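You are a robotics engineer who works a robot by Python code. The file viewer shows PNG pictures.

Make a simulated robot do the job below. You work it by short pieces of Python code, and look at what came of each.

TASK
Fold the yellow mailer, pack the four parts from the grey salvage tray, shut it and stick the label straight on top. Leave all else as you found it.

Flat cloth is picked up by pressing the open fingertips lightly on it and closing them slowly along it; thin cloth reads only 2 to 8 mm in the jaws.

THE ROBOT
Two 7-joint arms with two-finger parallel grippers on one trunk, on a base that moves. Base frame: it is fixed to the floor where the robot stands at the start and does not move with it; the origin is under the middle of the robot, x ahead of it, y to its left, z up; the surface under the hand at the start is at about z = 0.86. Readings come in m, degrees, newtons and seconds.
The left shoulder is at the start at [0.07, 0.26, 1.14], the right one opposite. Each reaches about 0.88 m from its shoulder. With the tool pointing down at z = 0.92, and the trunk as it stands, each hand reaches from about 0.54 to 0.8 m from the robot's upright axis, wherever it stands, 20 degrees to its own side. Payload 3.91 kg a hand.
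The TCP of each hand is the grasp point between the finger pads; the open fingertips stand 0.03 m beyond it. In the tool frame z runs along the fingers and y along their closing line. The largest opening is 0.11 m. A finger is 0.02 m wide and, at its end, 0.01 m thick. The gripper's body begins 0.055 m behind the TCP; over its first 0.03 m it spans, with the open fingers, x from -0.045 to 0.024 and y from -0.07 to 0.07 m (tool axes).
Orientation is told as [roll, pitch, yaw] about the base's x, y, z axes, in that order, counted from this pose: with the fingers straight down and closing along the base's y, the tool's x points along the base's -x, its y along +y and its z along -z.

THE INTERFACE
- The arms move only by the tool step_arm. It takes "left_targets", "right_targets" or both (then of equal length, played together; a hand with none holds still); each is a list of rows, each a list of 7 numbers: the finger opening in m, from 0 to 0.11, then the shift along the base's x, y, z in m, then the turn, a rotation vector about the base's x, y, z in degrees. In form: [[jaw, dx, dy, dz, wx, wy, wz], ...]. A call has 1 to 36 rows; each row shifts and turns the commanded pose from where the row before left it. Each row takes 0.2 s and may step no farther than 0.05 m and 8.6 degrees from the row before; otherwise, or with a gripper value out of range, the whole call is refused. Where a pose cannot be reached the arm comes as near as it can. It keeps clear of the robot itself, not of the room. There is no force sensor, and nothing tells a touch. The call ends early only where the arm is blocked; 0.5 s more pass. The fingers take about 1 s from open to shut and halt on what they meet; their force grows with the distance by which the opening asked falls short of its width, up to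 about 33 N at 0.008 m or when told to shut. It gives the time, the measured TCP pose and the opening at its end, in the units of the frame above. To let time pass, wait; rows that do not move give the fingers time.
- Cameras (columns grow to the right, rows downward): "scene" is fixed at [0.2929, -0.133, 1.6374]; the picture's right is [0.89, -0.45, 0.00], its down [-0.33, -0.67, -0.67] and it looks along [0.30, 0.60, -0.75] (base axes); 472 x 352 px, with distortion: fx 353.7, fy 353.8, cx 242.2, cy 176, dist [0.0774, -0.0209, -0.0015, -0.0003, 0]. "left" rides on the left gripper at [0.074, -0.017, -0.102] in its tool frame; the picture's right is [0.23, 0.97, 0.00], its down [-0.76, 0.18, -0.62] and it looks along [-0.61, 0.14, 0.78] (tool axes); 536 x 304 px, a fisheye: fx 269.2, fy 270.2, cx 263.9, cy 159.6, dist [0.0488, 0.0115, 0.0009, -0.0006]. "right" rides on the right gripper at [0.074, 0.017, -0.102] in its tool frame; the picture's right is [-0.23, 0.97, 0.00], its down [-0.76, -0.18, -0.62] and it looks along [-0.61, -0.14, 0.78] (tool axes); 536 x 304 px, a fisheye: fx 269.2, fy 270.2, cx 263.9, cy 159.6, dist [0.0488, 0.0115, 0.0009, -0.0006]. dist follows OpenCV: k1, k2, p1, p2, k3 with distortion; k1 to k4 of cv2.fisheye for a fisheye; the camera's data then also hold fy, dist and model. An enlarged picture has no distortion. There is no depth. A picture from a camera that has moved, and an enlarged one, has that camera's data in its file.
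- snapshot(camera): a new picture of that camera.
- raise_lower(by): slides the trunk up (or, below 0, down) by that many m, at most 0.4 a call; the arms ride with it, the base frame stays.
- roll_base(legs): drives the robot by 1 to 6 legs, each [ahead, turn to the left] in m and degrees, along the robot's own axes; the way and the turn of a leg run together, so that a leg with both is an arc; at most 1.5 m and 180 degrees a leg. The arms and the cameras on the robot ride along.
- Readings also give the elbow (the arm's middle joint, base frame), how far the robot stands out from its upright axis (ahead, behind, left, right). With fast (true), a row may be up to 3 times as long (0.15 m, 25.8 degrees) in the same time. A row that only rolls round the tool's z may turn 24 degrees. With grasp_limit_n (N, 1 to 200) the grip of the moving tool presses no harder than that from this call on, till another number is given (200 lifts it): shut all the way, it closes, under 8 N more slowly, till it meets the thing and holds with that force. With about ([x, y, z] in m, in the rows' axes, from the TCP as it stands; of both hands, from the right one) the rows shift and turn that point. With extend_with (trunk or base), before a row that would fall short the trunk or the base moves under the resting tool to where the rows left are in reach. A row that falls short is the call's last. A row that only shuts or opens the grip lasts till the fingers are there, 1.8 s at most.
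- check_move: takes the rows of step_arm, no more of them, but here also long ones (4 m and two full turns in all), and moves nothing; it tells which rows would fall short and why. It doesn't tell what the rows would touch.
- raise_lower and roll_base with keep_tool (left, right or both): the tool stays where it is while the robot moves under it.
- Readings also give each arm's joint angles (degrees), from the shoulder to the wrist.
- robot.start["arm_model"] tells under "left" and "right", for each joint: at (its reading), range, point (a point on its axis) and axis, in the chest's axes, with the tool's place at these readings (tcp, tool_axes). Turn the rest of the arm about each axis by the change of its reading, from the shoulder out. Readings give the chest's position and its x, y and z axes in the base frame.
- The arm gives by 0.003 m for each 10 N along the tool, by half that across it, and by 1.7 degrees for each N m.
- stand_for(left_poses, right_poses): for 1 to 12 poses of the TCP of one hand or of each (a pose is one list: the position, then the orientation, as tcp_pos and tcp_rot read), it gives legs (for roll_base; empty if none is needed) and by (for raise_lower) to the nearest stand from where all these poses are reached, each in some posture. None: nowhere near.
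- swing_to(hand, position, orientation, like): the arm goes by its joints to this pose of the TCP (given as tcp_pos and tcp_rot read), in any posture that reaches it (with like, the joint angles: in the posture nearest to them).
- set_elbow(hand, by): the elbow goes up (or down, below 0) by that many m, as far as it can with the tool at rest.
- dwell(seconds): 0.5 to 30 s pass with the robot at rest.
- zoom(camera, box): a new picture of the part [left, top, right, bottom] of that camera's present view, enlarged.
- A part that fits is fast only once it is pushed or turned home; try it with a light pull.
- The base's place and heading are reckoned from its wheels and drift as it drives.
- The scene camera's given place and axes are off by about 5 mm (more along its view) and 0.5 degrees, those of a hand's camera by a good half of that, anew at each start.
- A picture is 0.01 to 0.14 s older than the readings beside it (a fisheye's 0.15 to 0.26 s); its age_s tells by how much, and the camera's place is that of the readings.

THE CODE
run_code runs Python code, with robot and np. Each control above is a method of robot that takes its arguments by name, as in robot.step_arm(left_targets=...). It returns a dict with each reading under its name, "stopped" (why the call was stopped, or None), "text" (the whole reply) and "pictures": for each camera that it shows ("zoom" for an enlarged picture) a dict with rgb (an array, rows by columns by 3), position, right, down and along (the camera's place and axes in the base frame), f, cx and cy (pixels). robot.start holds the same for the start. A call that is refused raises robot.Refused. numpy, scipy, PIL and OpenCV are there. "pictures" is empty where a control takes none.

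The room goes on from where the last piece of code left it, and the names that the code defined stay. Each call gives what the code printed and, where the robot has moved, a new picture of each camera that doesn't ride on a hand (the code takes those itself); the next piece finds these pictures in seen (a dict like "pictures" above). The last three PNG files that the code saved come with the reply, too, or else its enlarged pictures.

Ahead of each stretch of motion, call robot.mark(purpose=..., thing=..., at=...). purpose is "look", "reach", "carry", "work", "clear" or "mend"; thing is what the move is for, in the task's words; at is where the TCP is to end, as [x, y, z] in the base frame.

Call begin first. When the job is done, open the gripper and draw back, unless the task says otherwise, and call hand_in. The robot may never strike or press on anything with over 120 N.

Request:
begin()

```text
The code runs in /workdir/runs/start0.
t: 0.0
left_tcp_pos: [0.4201, 0.4741, 1.063]
left_tcp_rot: [0.0, -0.1, 0.0]
left_gripper_width: 0.11
left_joint angles: [-19.0, 132.3, 18.0, 112.4, -66.8, 33.5, 133.5]
left_elbow: [0.1842, 0.5337, 1.3775]
right_tcp_pos: [0.4573, 0.0105, 1.0564]
right_tcp_rot: [0.0, 0.1, 0.0]
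right_gripper_width: 0.1102
right_joint angles: [123.8, -0.6, -100.6, 95.9, -75.3, 32.5, -172.5]
right_elbow: [0.3872, -0.2227, 1.3462]
trunk travel left (down, up): [-0.65, 0.29]
robot x, y, heading: [0.0015, 0.0024, 0.1]
stands out: [0.503, 0.284, 0.617, 0.323]
chest position: [0.0017, 0.0003, 1.1395]
chest axes: [[1.0, 0.0, -0.0002], [0.0, 1.0, -0.0002], [0.0002, 0.0002, 1.0]]
at 0 s; pictures: scene
```

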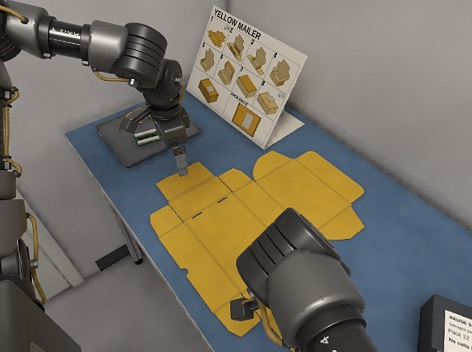

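```python
from PIL import Image
import cv2, os, json
def save(p,name,scale=1):
    im=Image.fromarray(p['rgb'] if isinstance(p,dict) else p)
    if scale!=1: im=im.resize((int(im.width*scale),int(im.height*scale)),Image.LANCZOS)
    im.save(name)
print(robot.start.keys())
r=robot.zoom(camera='scene',box=[180,0,320,150]); 
print(r['text']); p=r['pictures']['zoom']; print({k:v for k,v in p.items() if k!='rgb'},p['rgb'].shape)
save(p,'card.png')
l=robot.snapshot(camera='left')['pictures']['left']; save(l,'l.png',2)
rr=robot.snapshot(camera='right')['pictures']['right']; save(rr,'r.png',2)
print({k:v for k,v in l.items() if k!='rgb'})
print(robot.start['arm_model'])
```

```text
dict_keys(['stopped', 'text', 't', 'left_tcp_pos', 'left_tcp_rot', 'left_gripper_width', 'left_joint angles', 'left_elbow', 'right_tcp_pos', 'right_tcp_rot', 'right_gripper_width', 'right_joint angles', 'right_elbow', 'trunk travel left (down, up)', 'robot x, y, heading', 'stands out', 'chest position', 'chest axes', 'pictures', 'arm_model'])
2.39 times; it has an f, cx and cy of its own
{'position': array([ 0.2929, -0.133 ,  1.6374]), 'right': array([ 0.8936, -0.4488,  0.    ]), 'down': array([-0.3348, -0.6666, -0.666 ]), 'along': array([ 0.2989,  0.5951, -0.746 ]), 'f': 845.6, 'cx': 217.5, 'cy': 412.6, 'age_s': 0.118} (351, 472, 3)
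{'position': array([0.3456, 0.4571, 1.1656]), 'right': array([-2.276e-01,  9.737e-01, -1.000e-04]), 'down': array([0.7617, 0.1782, 0.623 ]), 'along': array([ 0.6067,  0.1417, -0.7823]), 'f': 269.2, 'cx': 263.9, 'cy': 159.6, 'fy': 270.2, 'dist': array([ 0.0488,  0.0115,  0.0009, -0.0006]), 'model': 'fisheye', 'age_s': 0.209}
{'left': {'at': [-19.01, 132.26, 18.04, 112.38, -66.82, 33.55, 133.46], 'range': [[-66.0, 170.0], [-23.0, 147.0], [-147.0, 147.0], [2.0, 144.0], [-84.0, 84.0], [-115.0, 115.0], [-172.0, 172.0]], 'point': [[0.0698, 0.1875, 0.0001], [0.0698, 0.2599, 0.0001], [0.0947, 0.3439, 0.0723], [0.1829, 0.5335, 0.2379], [0.3902, 0.4421, 0.1789], [0.4197, 0.4732, 0.1143], [0.4197, 0.4732, 0.0593]], 'axis': [[0.0, -1.0, -0.0002], [0.9455, 0.0001, -0.3256], [-0.219, -0.74, -0.6359], [0.0637, 0.6395, -0.7661], [-0.5732, -0.605, -0.5526], [-0.7259, 0.6878, 0.0], [0.0, 0.0, 1.0]], 'slides': [False, False, False, False, False, False, False], 'tcp': [0.4197, 0.4732, -0.0757], 'tool_axes': [[-1.0, 0.0, 0.0], [0.0, 1.0, 0.0], [0.0, 0.0, -1.0]]}, 'right': {'at': [123.77, -0.55, -100.59, 95.91, -75.27, 32.45, -172.46], 'range': [[-66.0, 170.0], [-23.0, 147.0], [-147.0, 147.0], [2.0, 144.0], [-84.0, 84.0], [-115.0, 115.0], [-172.0, 172.0]], 'point': [[0.0698, -0.188, 0.0], [0.0698, -0.2604, 0.0], [0.1642, -0.2593, 0.0631], [0.3872, -0.2263, 0.2055], [0.4151, 0.0038, 0.1725], [0.4563, 0.0093, 0.107], [0.4563, 0.0093, 0.052]], 'axis': [[0.0, -1.0, -0.0002], [0.556, 0.0002, -0.8312], [0.8311, 0.0095, 0.556], [-0.548, 0.1836, 0.8161], [0.8364, 0.1107, 0.5368], [-0.1314, 0.9913, 0.0003], [0.0002, 0.0003, -1.0]], 'slides': [False, False, False, False, False, False, False], 'tcp': [0.4564, 0.0093, -0.083], 'tool_axes': [[-1.0, -0.0001, -0.0002], [-0.0001, 1.0, 0.0003], [0.0002, 0.0003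, -1.0]]}}
at 0 s; pictures: card.png, l.png, r.png
```

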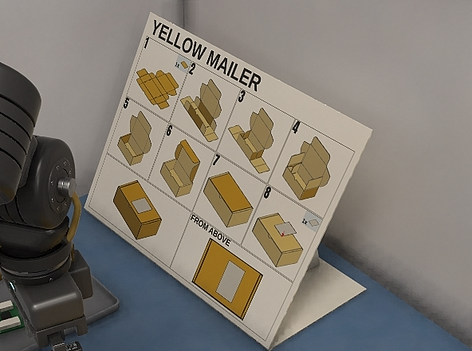

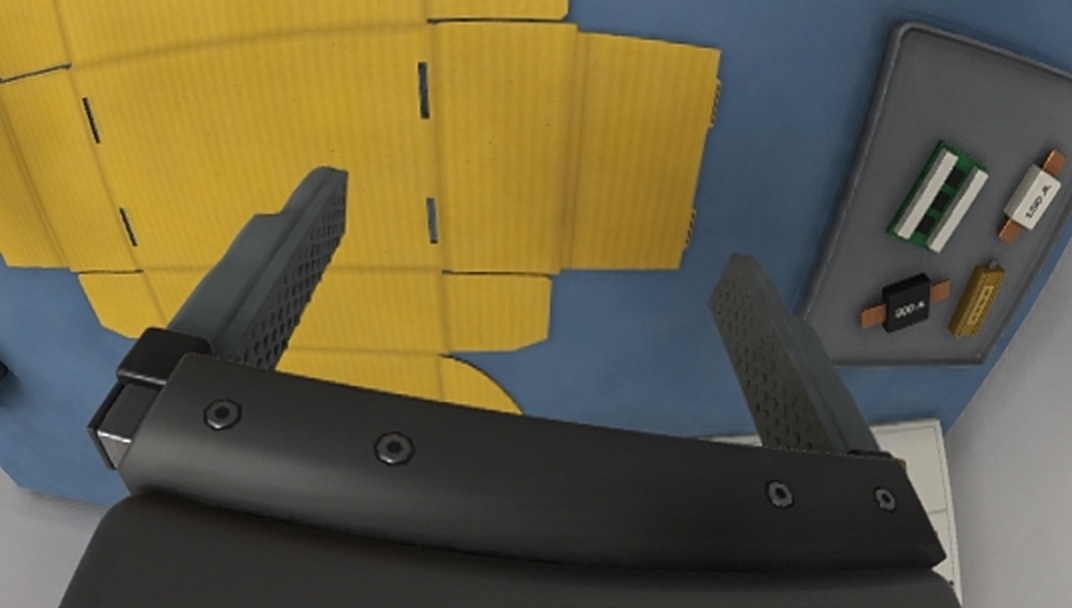

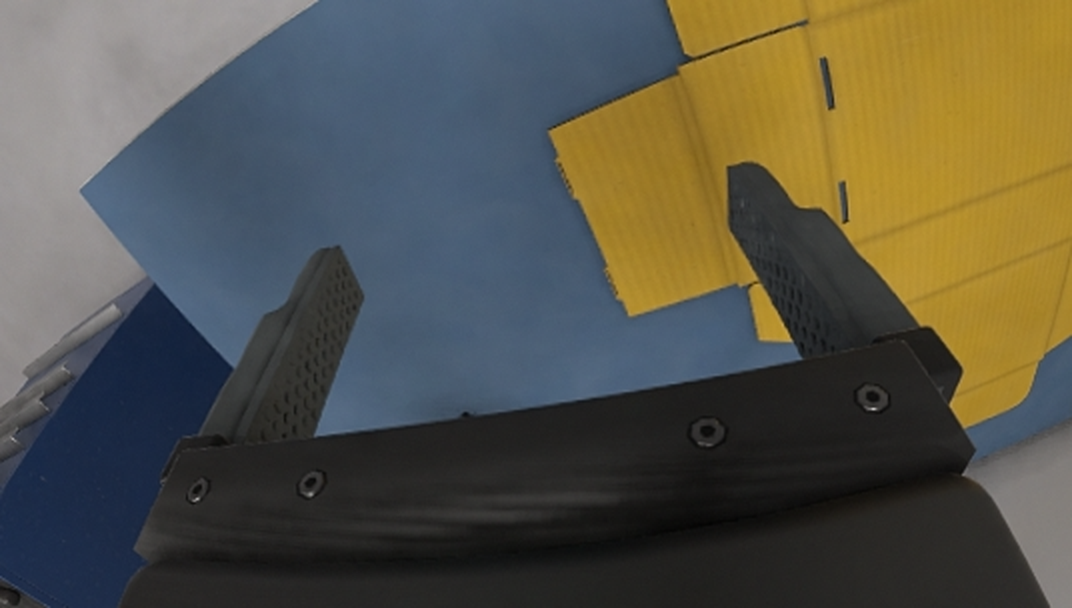

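```python
def zoom(cam,box,name=None,scale=2):
    r=robot.zoom(camera=cam,box=box); p=r['pictures']['zoom']
    if name: save(p,name,scale)
    return p
zoom('scene',[200,15,260,75],'c1.png')
zoom('scene',[240,35,305,100],'c2.png')
zoom('scene',[190,55,290,140],'c3.png')
```

```text
at 0 s; pictures: c1.png, c2.png, c3.png
```

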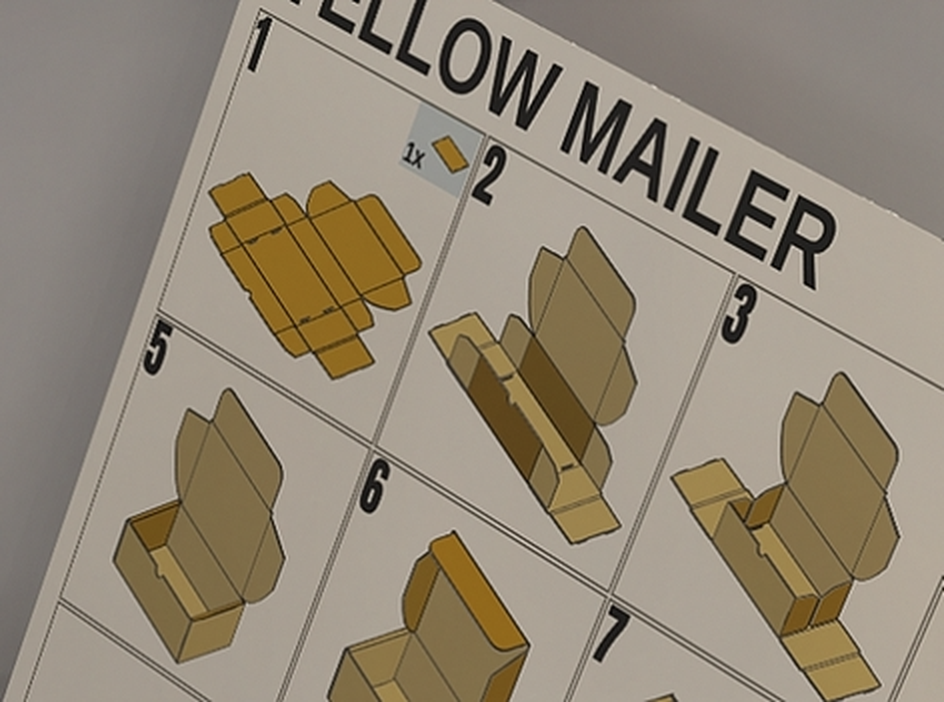

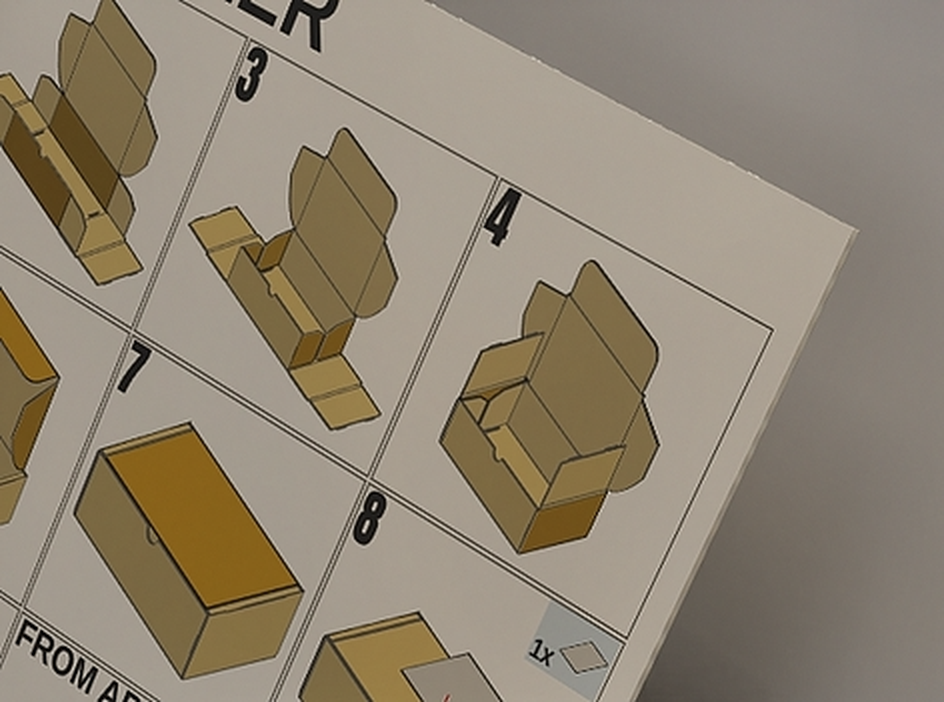

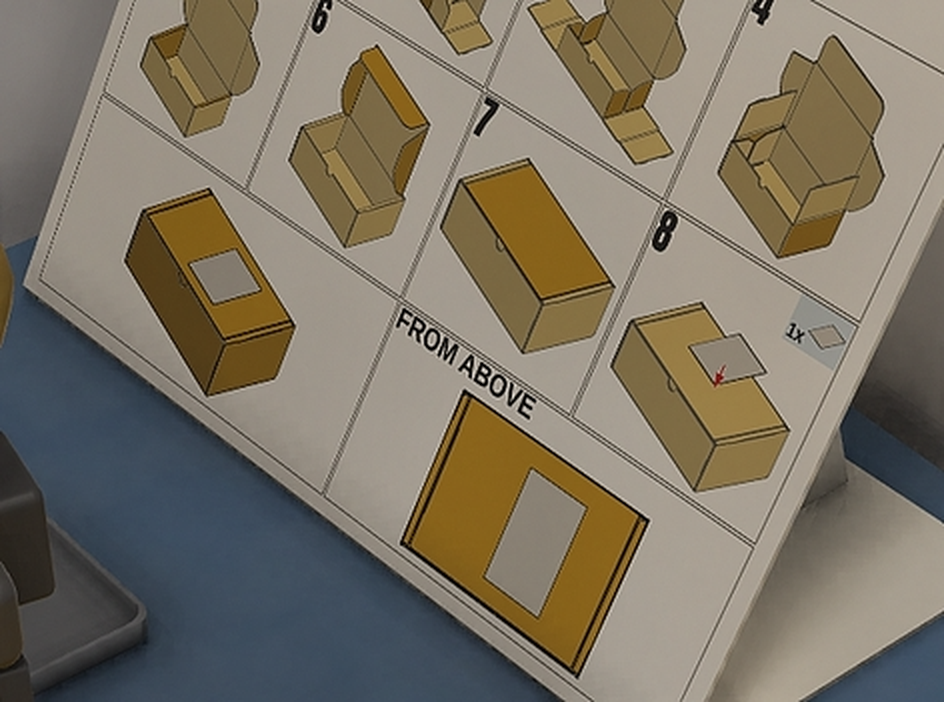

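```python
zoom('scene',[400,280,472,352],'c1.png')
zoom('scene',[130,130,380,345],'c2.png')
zoom('scene',[80,80,220,190],'c3.png')
```

```text
at 0 s; pictures: c1.png, c2.png, c3.png
```

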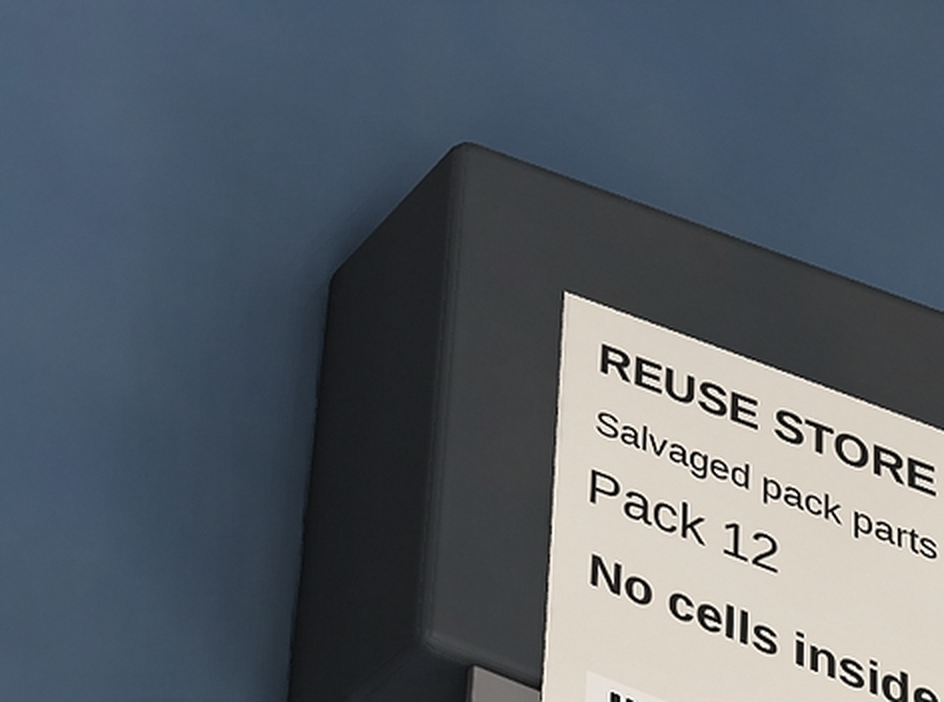

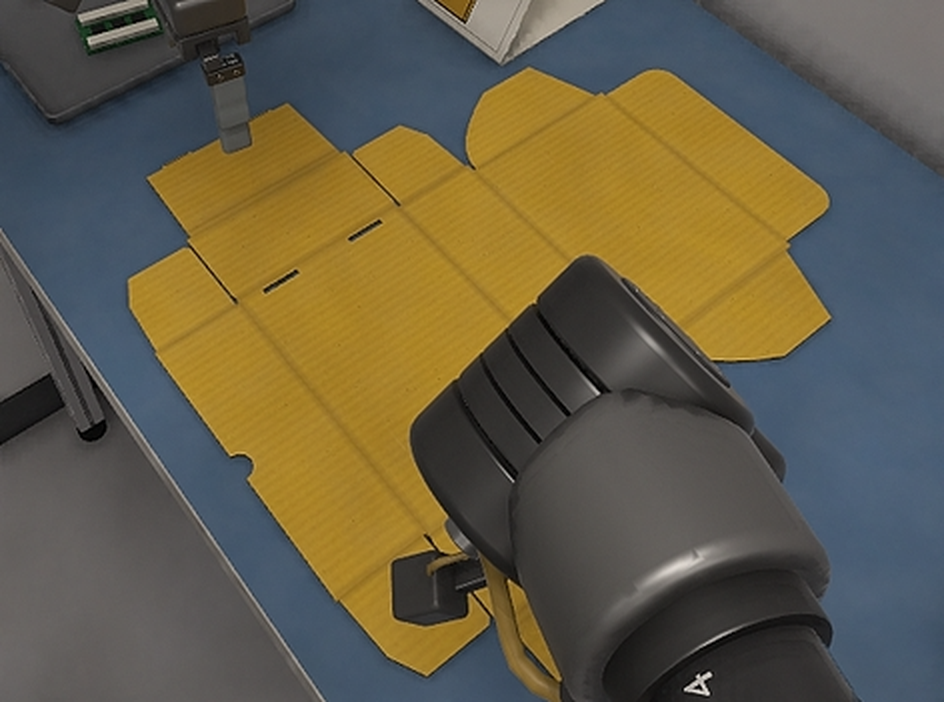

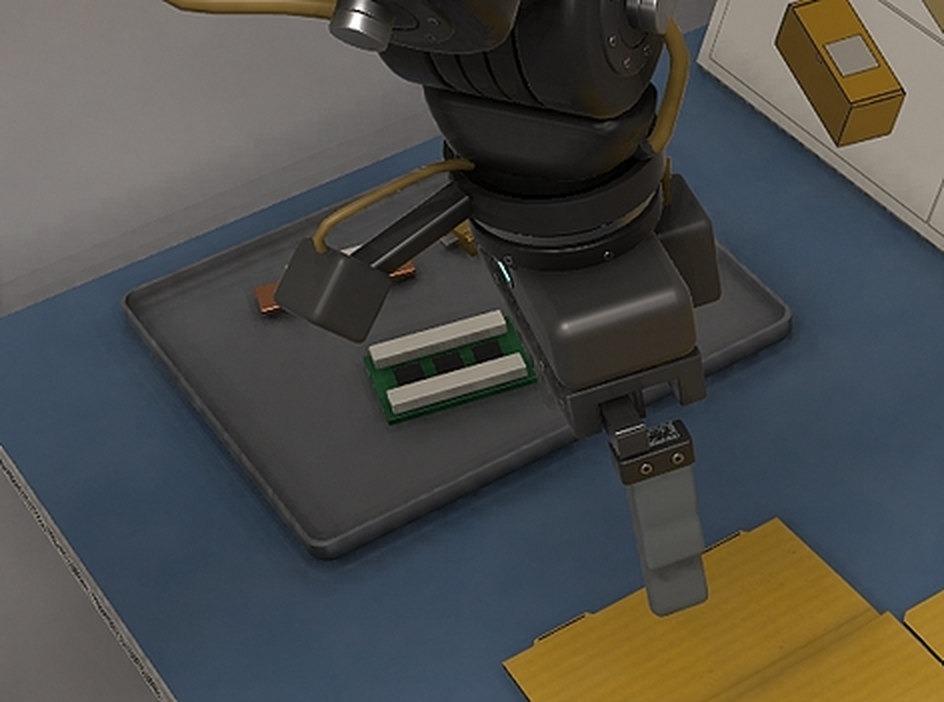

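```python
from scipy.spatial.transform import Rotation as Rot
def proj(p,P):
    P=np.asarray(P,float); sh=P.shape[:-1]; P=P.reshape(-1,3)
    d=P-np.asarray(p['position'])
    c=np.stack([d@np.asarray(p['right']),d@np.asarray(p['down']),d@np.asarray(p['along'])],1)
    fx=p['f']; fy=p.get('fy',fx)
    if p.get('model')=='fisheye':
        k=p['dist']; r=np.hypot(c[:,0],c[:,1]); th=np.arctan2(r,c[:,2])
        td=th*(1+k[0]*th**2+k[1]*th**4+k[2]*th**6+k[3]*th**8)
        s=td/np.maximum(r,1e-9); x=c[:,0]*s; y=c[:,1]*s
    else:
        z=np.where(c[:,2]>1e-3,c[:,2],1e-3)
        x=c[:,0]/z; y=c[:,1]/z
        if 'dist' in p and p['dist'] is not None:
            k1,k2,p1,p2,k3=p['dist']; r2=x*x+y*y; g=1+k1*r2+k2*r2**2+k3*r2**3
            g=np.where(r2>2,10,g)
            x,y=x*g+2*p1*x*y+p2*(r2+2*x*x), y*g+p1*(r2+2*y*y)+2*p2*x*y
    return np.stack([fx*x+p['cx'],fy*y+p['cy']],1).reshape(sh+(2,))
def ray(p,uv):
    fx=p['f']; fy=p.get('fy',fx)
    K=np.array([[fx,0,p['cx']],[0,fy,p['cy']],[0,0,1.]])
    uv=np.array(uv,float).reshape(1,1,2)
    if p.get('model')=='fisheye': n=cv2.fisheye.undistortPoints(uv,K,np.array(p['dist'],float))[0,0]
    elif 'dist' in p and p['dist'] is not None: n=cv2.undistortPoints(uv,K,np.array(p['dist'],float))[0,0]
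    else: n=np.array([(uv[0,0,0]-p['cx'])/fx,(uv[0,0,1]-p['cy'])/fy])
    d=n[0]*np.asarray(p['right'])+n[1]*np.asarray(p['down'])+np.asarray(p['along'])
    return np.asarray(p['position'],float),d/np.linalg.norm(d)
def onz(p,uv,z):
    o,d=ray(p,uv); return o+d*(z-o[2])/d[2]
def tri(*obs):
    A=np.zeros((3,3));b=np.zeros(3); rs=[]
    for p,uv in obs:
        o,d=ray(p,uv); M=np.eye(3)-np.outer(d,d); A+=M;b+=M@o; rs.append((o,M))
    X=np.linalg.solve(A,b); return X,[round(float(np.linalg.norm(M@(X-o))),4) for o,M in rs]
def ortho(p,z,xr,yr,res=0.001,grid=0.05):
    xs=np.arange(xr[1],xr[0],-res); ys=np.arange(yr[1],yr[0],-res)
    X,Y=np.meshgrid(xs,ys,indexing='ij'); uv=proj(p,np.stack([X,Y,np.full_like(X,z)],-1)).astype(np.float32)
    im=cv2.remap(np.ascontiguousarray(p['rgb']),uv[...,0],uv[...,1],cv2.INTER_CUBIC)
    if grid:
        for x in np.arange(np.ceil(xr[0]/grid)*grid,xr[1],grid):
            r=int(round((xr[1]-x)/res)); cv2.line(im,(0,r),(12,r),(255,255,255),1); cv2.putText(im,'%.2f'%x,(14,r+4),0,0.4,(255,255,255),1)
            for y in np.arange(np.ceil(yr[0]/grid)*grid,yr[1],grid):
                c=int(round((yr[1]-y)/res)); cv2.drawMarker(im,(c,r),(255,0,0),cv2.MARKER_CROSS,5,1)
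        for y in np.arange(np.ceil(yr[0]/grid)*grid,yr[1],grid):
            c=int(round((yr[1]-y)/res)); cv2.putText(im,'%.2f'%y,(c-14,12),0,0.4,(255,255,255),1)
    return im
S0=robot.snapshot(camera='scene')['pictures']['scene']; L0=l; R0=rr
save(ortho(S0,0.86,(0.2,1.0),(-0.35,0.85)),'o1.png')
save(ortho(L0,0.86,(0.2,1.0),(-0.35,0.85)),'o2.png')
save(ortho(R0,0.86,(0.2,1.0),(-0.35,0.85)),'o3.png')
```

```text
at 0 s; pictures: o1.png, o2.png, o3.png
```

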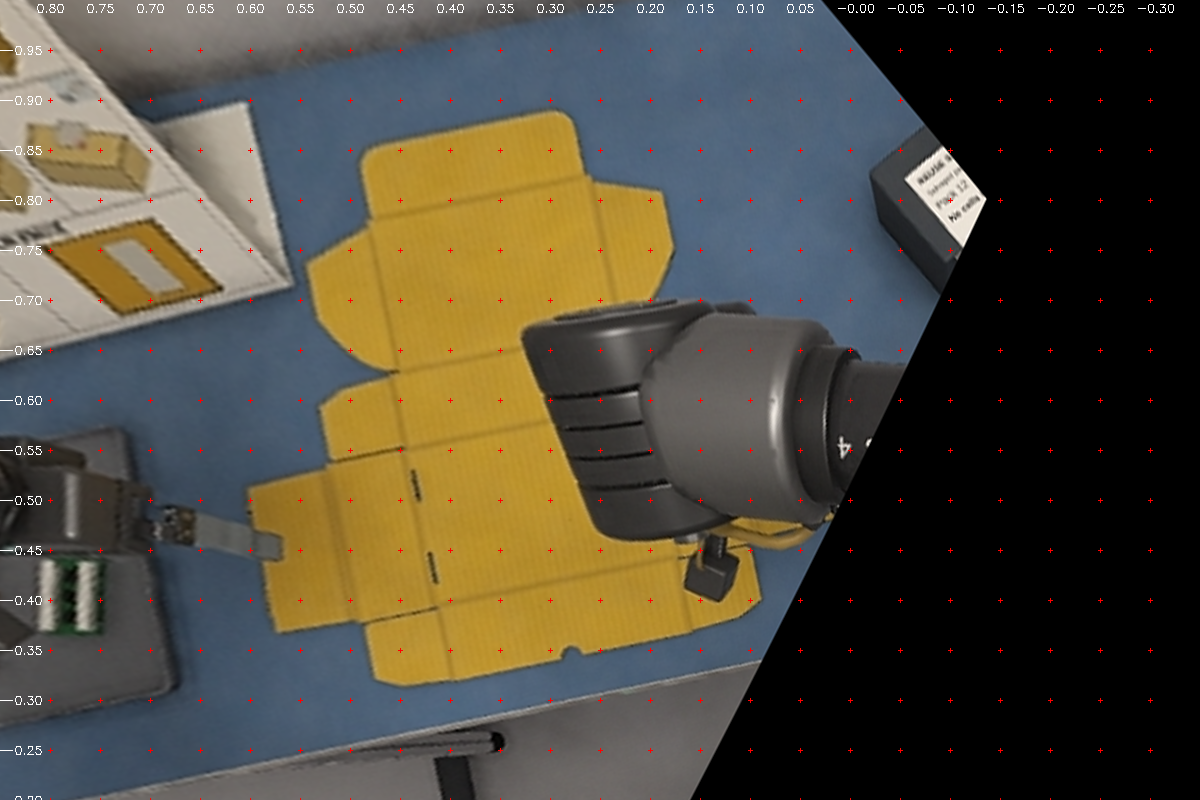

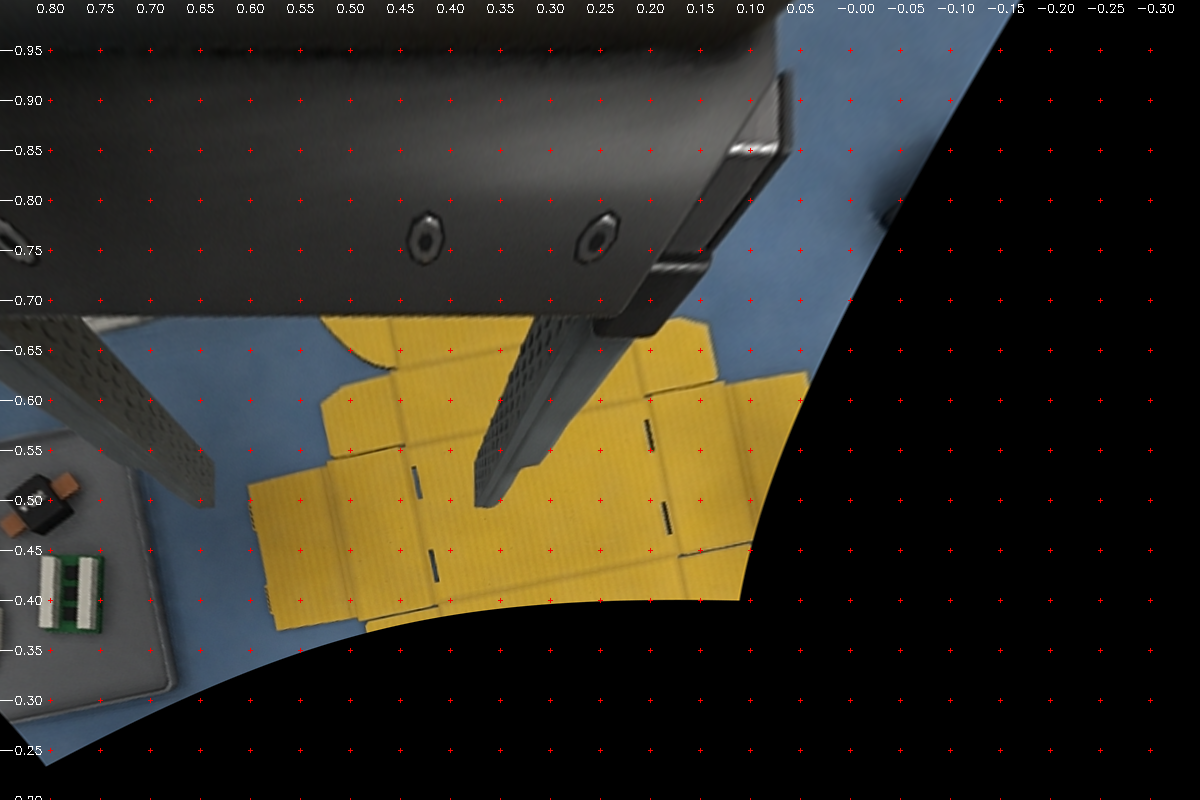

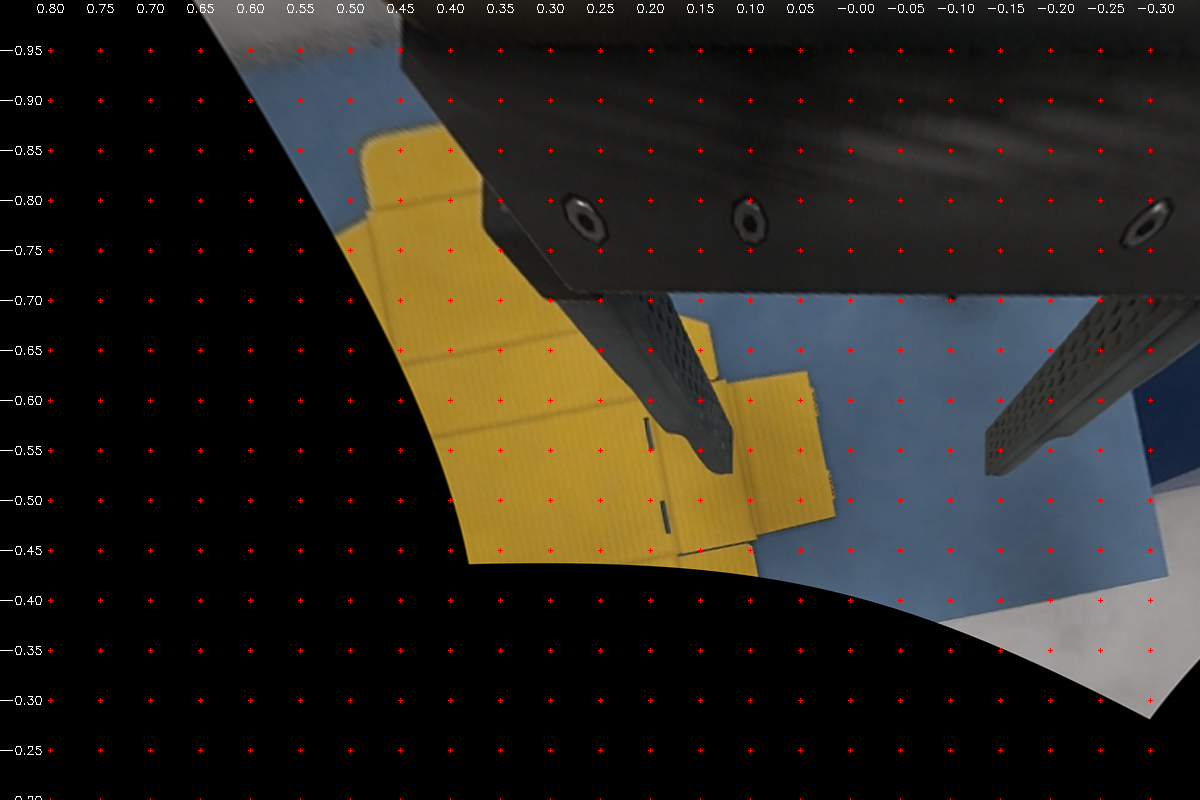

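```python
BX=dict(c=np.array([0.4985,0.309]),a=12.2)
def B2W(P,B=None):
    B=B or BX; P=np.asarray(P,float); a=np.radians(B['a']); c,s=np.cos(a),np.sin(a)
    Q=P.copy(); Q[...,0]=B['c'][0]+c*P[...,0]-s*P[...,1]; Q[...,1]=B['c'][1]+s*P[...,0]+c*P[...,1]; return Q
def W2B(P,B=None):
    B=B or BX; P=np.asarray(P,float); a=np.radians(B['a']); c,s=np.cos(a),np.sin(a)
    Q=P.copy(); dx=P[...,0]-B['c'][0]; dy=P[...,1]-B['c'][1]; Q[...,0]=c*dx+s*dy; Q[...,1]=-s*dx+c*dy; return Q
def orthoB(ps,z,xr,yr,res=0.0005,grid=0.02,B=None):
    if isinstance(ps,dict): ps=[ps]
    xs=np.arange(xr[1],xr[0],-res); ys=np.arange(yr[1],yr[0],-res)
    X,Y=np.meshgrid(xs,ys,indexing='ij'); W=B2W(np.stack([X,Y,np.full_like(X,z)],-1),B)
    im=np.zeros(X.shape+(3,),np.uint8)
    for p in ps:
        uv=proj(p,W).astype(np.float32); h,w=p['rgb'].shape[:2]
        m=(uv[...,0]>=1)&(uv[...,0]<w-2)&(uv[...,1]>=1)&(uv[...,1]<h-2)
        t=cv2.remap(np.ascontiguousarray(p['rgb']),uv[...,0],uv[...,1],cv2.INTER_CUBIC); im[m]=t[m]
    if grid:
        for x in np.arange(np.ceil(xr[0]/grid-1e-6)*grid,xr[1],grid):
            r=int(round((xr[1]-x)/res)); cv2.putText(im,'%d'%round(x*1000),(2,r+4),0,0.4,(255,255,255),1)
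            for y in np.arange(np.ceil(yr[0]/grid-1e-6)*grid,yr[1],grid):
                c=int(round((yr[1]-y)/res)); cv2.drawMarker(im,(c,r),(255,0,0),cv2.MARKER_CROSS,5,1)
        for y in np.arange(np.ceil(yr[0]/grid-1e-6)*grid,yr[1],grid):
            c=int(round((yr[1]-y)/res)); cv2.putText(im,'%d'%round(y*1000),(c-14,12),0,0.4,(255,255,255),1)
    return im
def tiles(cam,box,n):
    x0,y0,x1,y1=box; out=[]
    w=(x1-x0)/n[0]; h=(y1-y0)/n[1]
    for i in range(n[0]):
        for j in range(n[1]):
            out.append(zoom(cam,[int(max(0,x0+i*w-3)),int(max(0,y0+j*h-3)),int(min(x1,x0+(i+1)*w+3)),int(min(y1,y0+(j+1)*h+3))]))
    return out
T=tiles('scene',[130,130,380,345],(3,3))
save(orthoB(T,0.862,(-0.22,0.42),(-0.32,0.32),0.0005),'o1.png')
TL=tiles('left',[0,0,400,220],(3,2))
save(orthoB(TL,0.862,(-0.12,0.2),(-0.32,0.32),0.0004),'o2.png')
TR=tiles('right',[250,0,536,220],(2,2))
save(orthoB(TR,0.862,(-0.12,0.2),(-0.32,0.32),0.0004),'o3.png')
```

```text
at 0 s; pictures: o1.png, o2.png, o3.png
```

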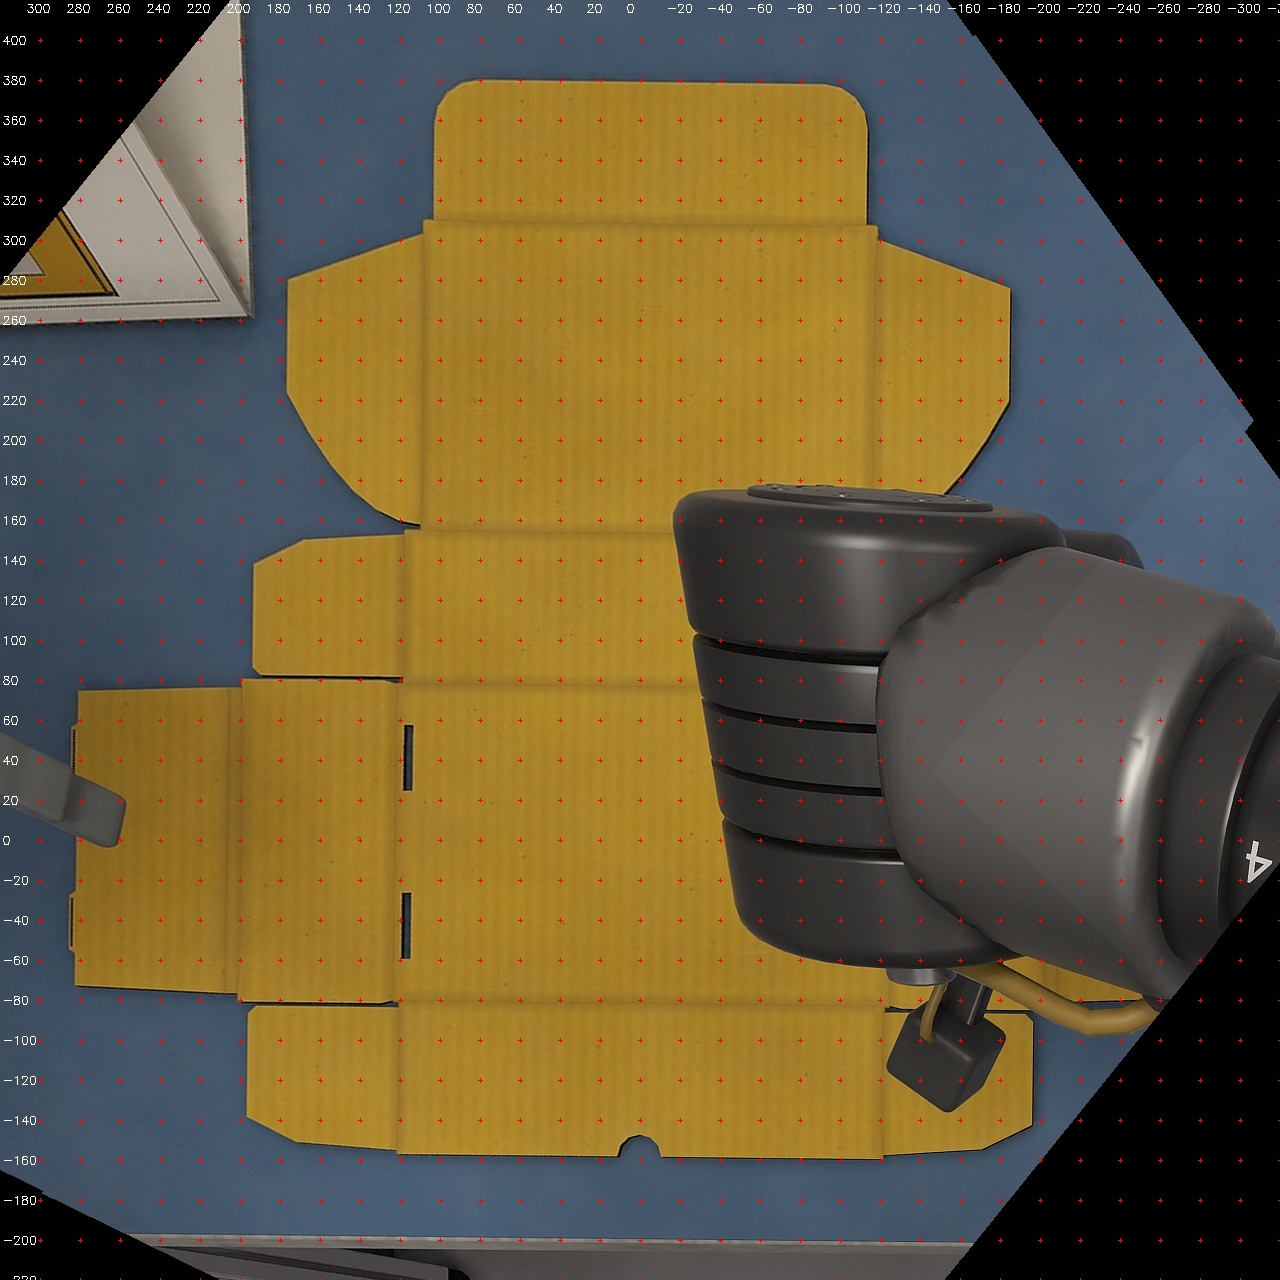

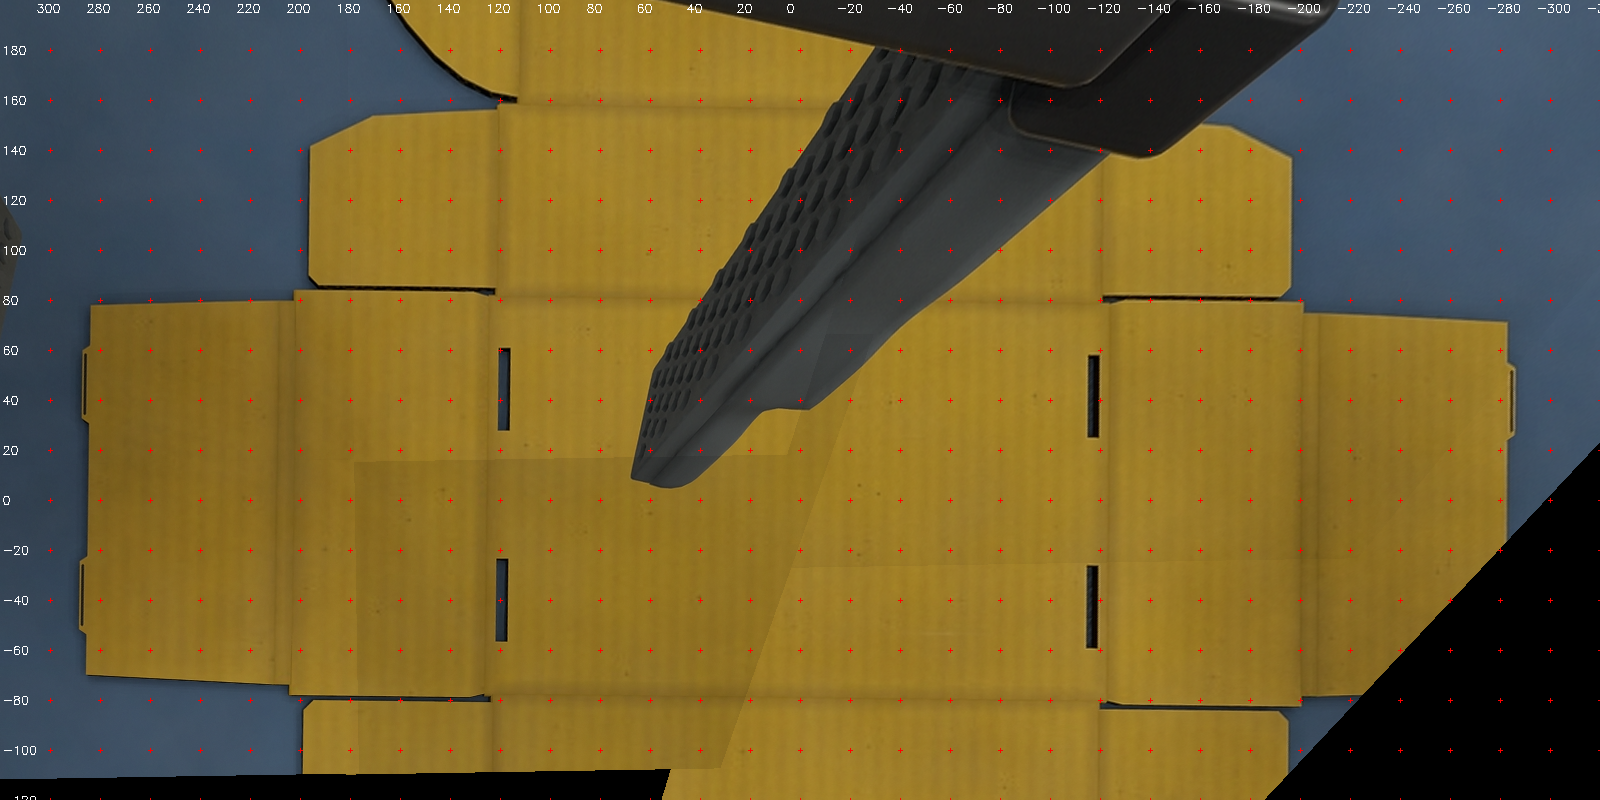

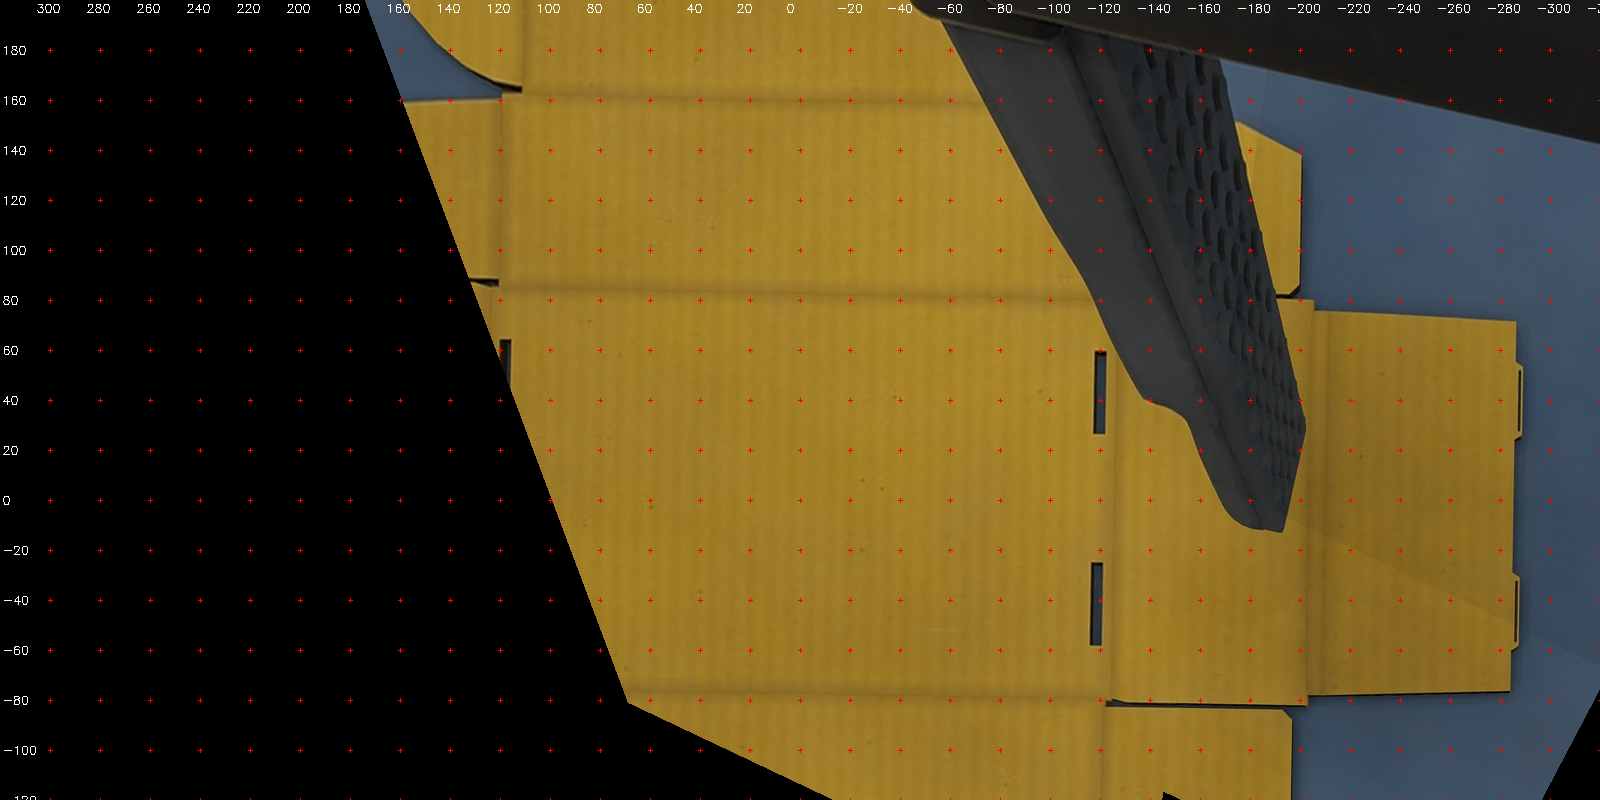

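```python
def zoomW(cam,P,half,name=None,scale=2):
    p=robot.snapshot(camera=cam)['pictures'][cam]; uv=proj(p,P); h,w=p['rgb'].shape[:2]
    hx=half; hy=half*h/w
    x0=np.clip(uv[0]-hx,0,w-2*hx); y0=np.clip(uv[1]-hy,0,h-2*hy)
    return zoom(cam,[int(x0),int(y0),int(x0+2*hx),int(y0+2*hy)],name,scale)
zA=zoomW('scene',B2W([-0.04,0.24,0.862]),38,'c1.png')
zB=zoomW('left',B2W([0.0,0.27,0.862]),90,'c2.png')
zC=zoomW('scene',B2W([0.26,-0.15,0.862]),38,'c3.png')
```

```text
at 0 s; pictures: c1.png, c2.png, c3.png
```

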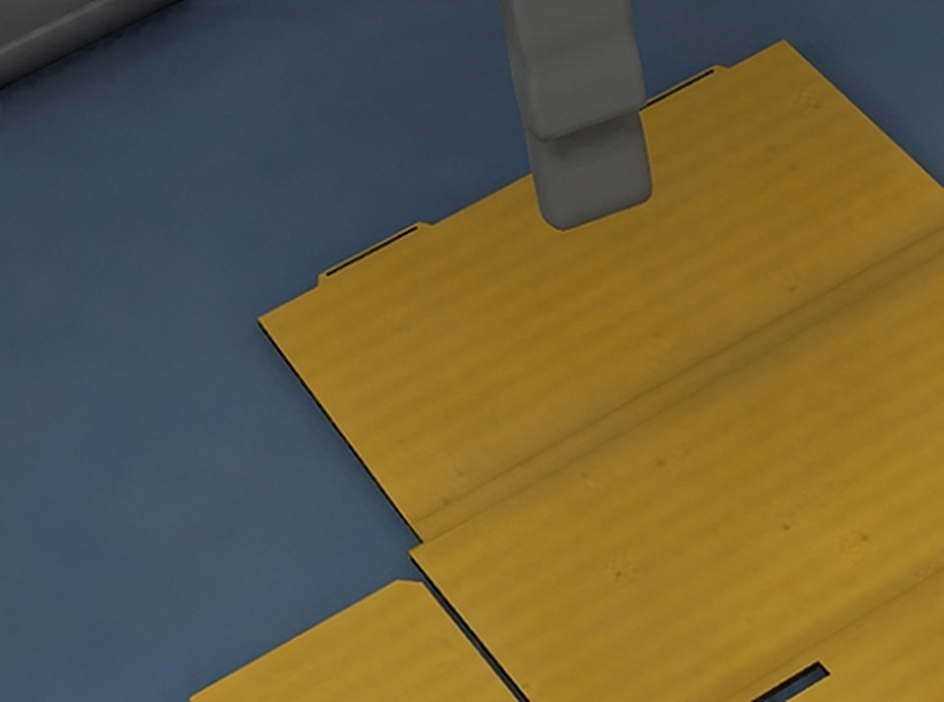

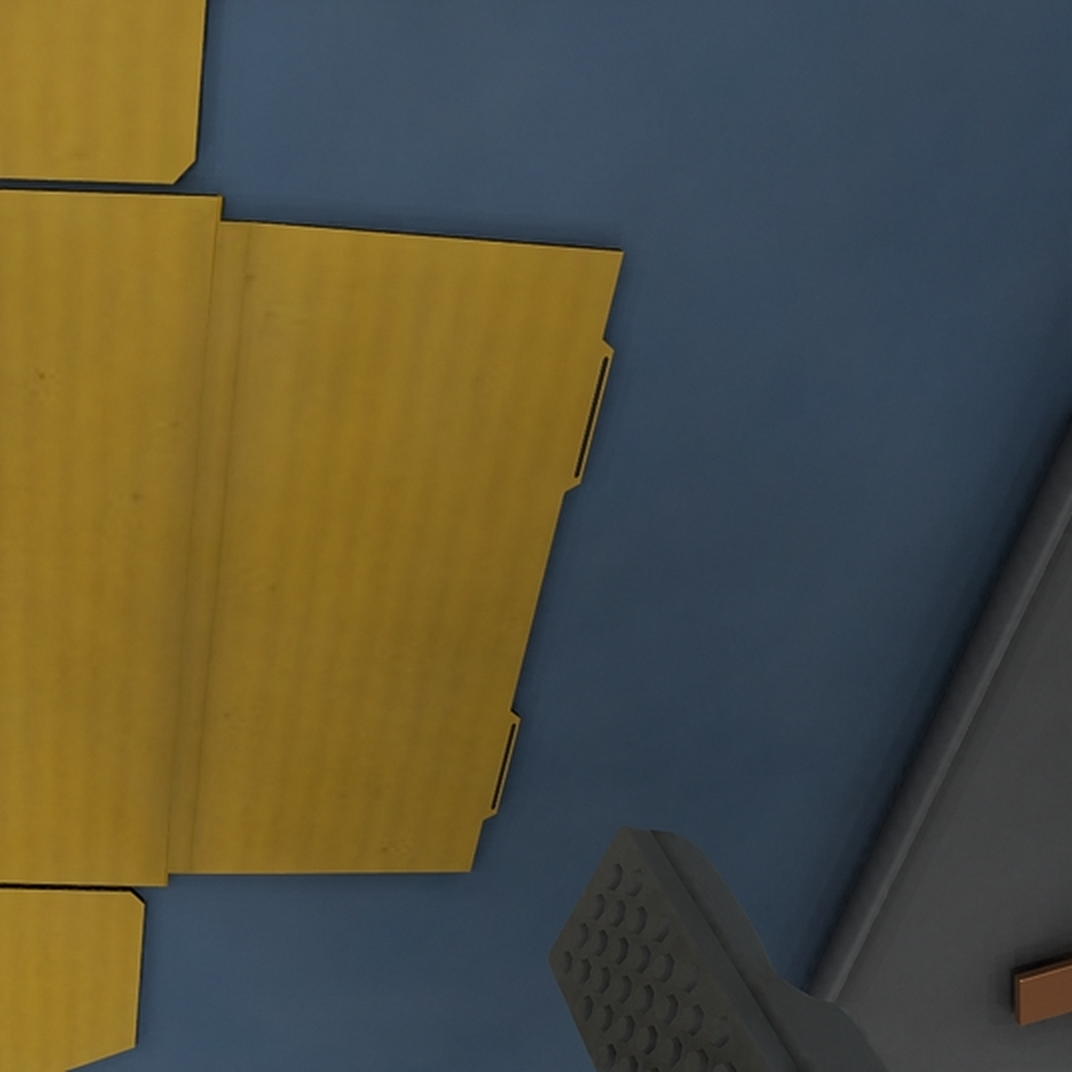

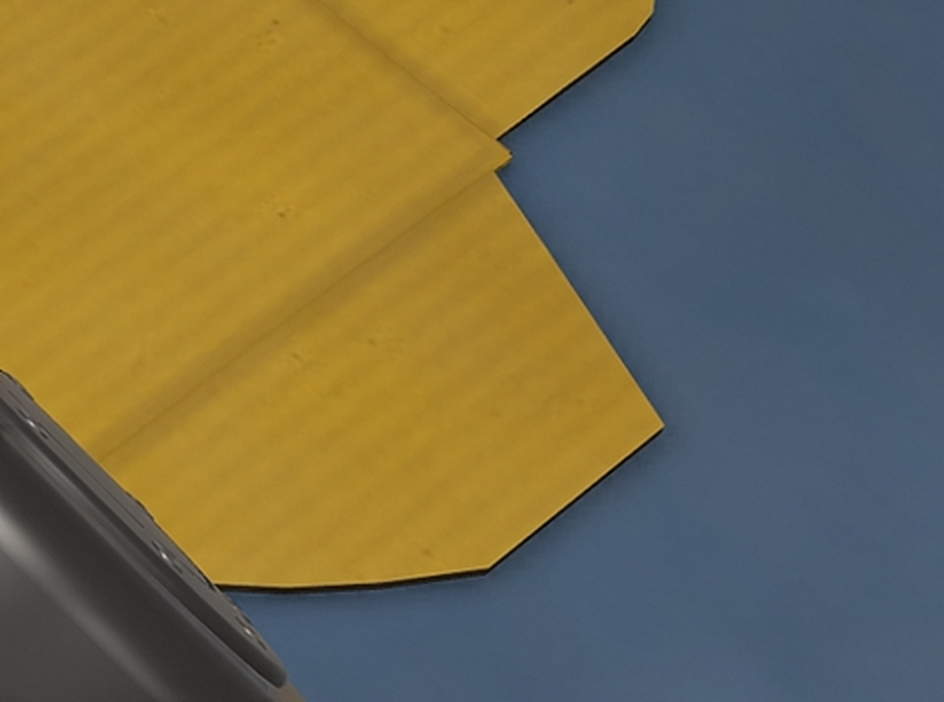

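```python
zoom('left',[335,115,425,205],'c1.png',1.5)
zoom('right',[125,110,215,200],'c2.png',1.5)
save(S0,'c3.png',2.5)
for nm,uv,z in [('tableFL',(65,133),0.86),('tableBack',(300,112),0.86),('tableBack2',(472,250),0.86),('edge',(215,350),0.86),('bb1',(82,280),0),('bb2',(40,228),0),('foot',(139,262),0),('cardR',(264,148),0.86),('disp',(419,308),0.86)]:
    print(nm,W2B(onz(S0,uv,z)).round(3))
print(W2B([0,0,0]))
```

```text
tableFL [-0.188  0.656  0.86 ]
tableBack [0.486 0.258 0.86 ]
tableBack2 [ 0.423 -0.385  0.86 ]
edge [-0.198 -0.182  0.86 ]
bb1 [-0.404  0.71   0.   ]
bb2 [-0.459  1.139  0.   ]
foot [-0.149  0.623  0.   ]
cardR [0.269 0.201 0.86 ]
disp [ 0.199 -0.388  0.86 ]
[-0.55254119 -0.1966761   0.        ]
at 0 s; pictures: c1.png, c2.png, c3.png
```

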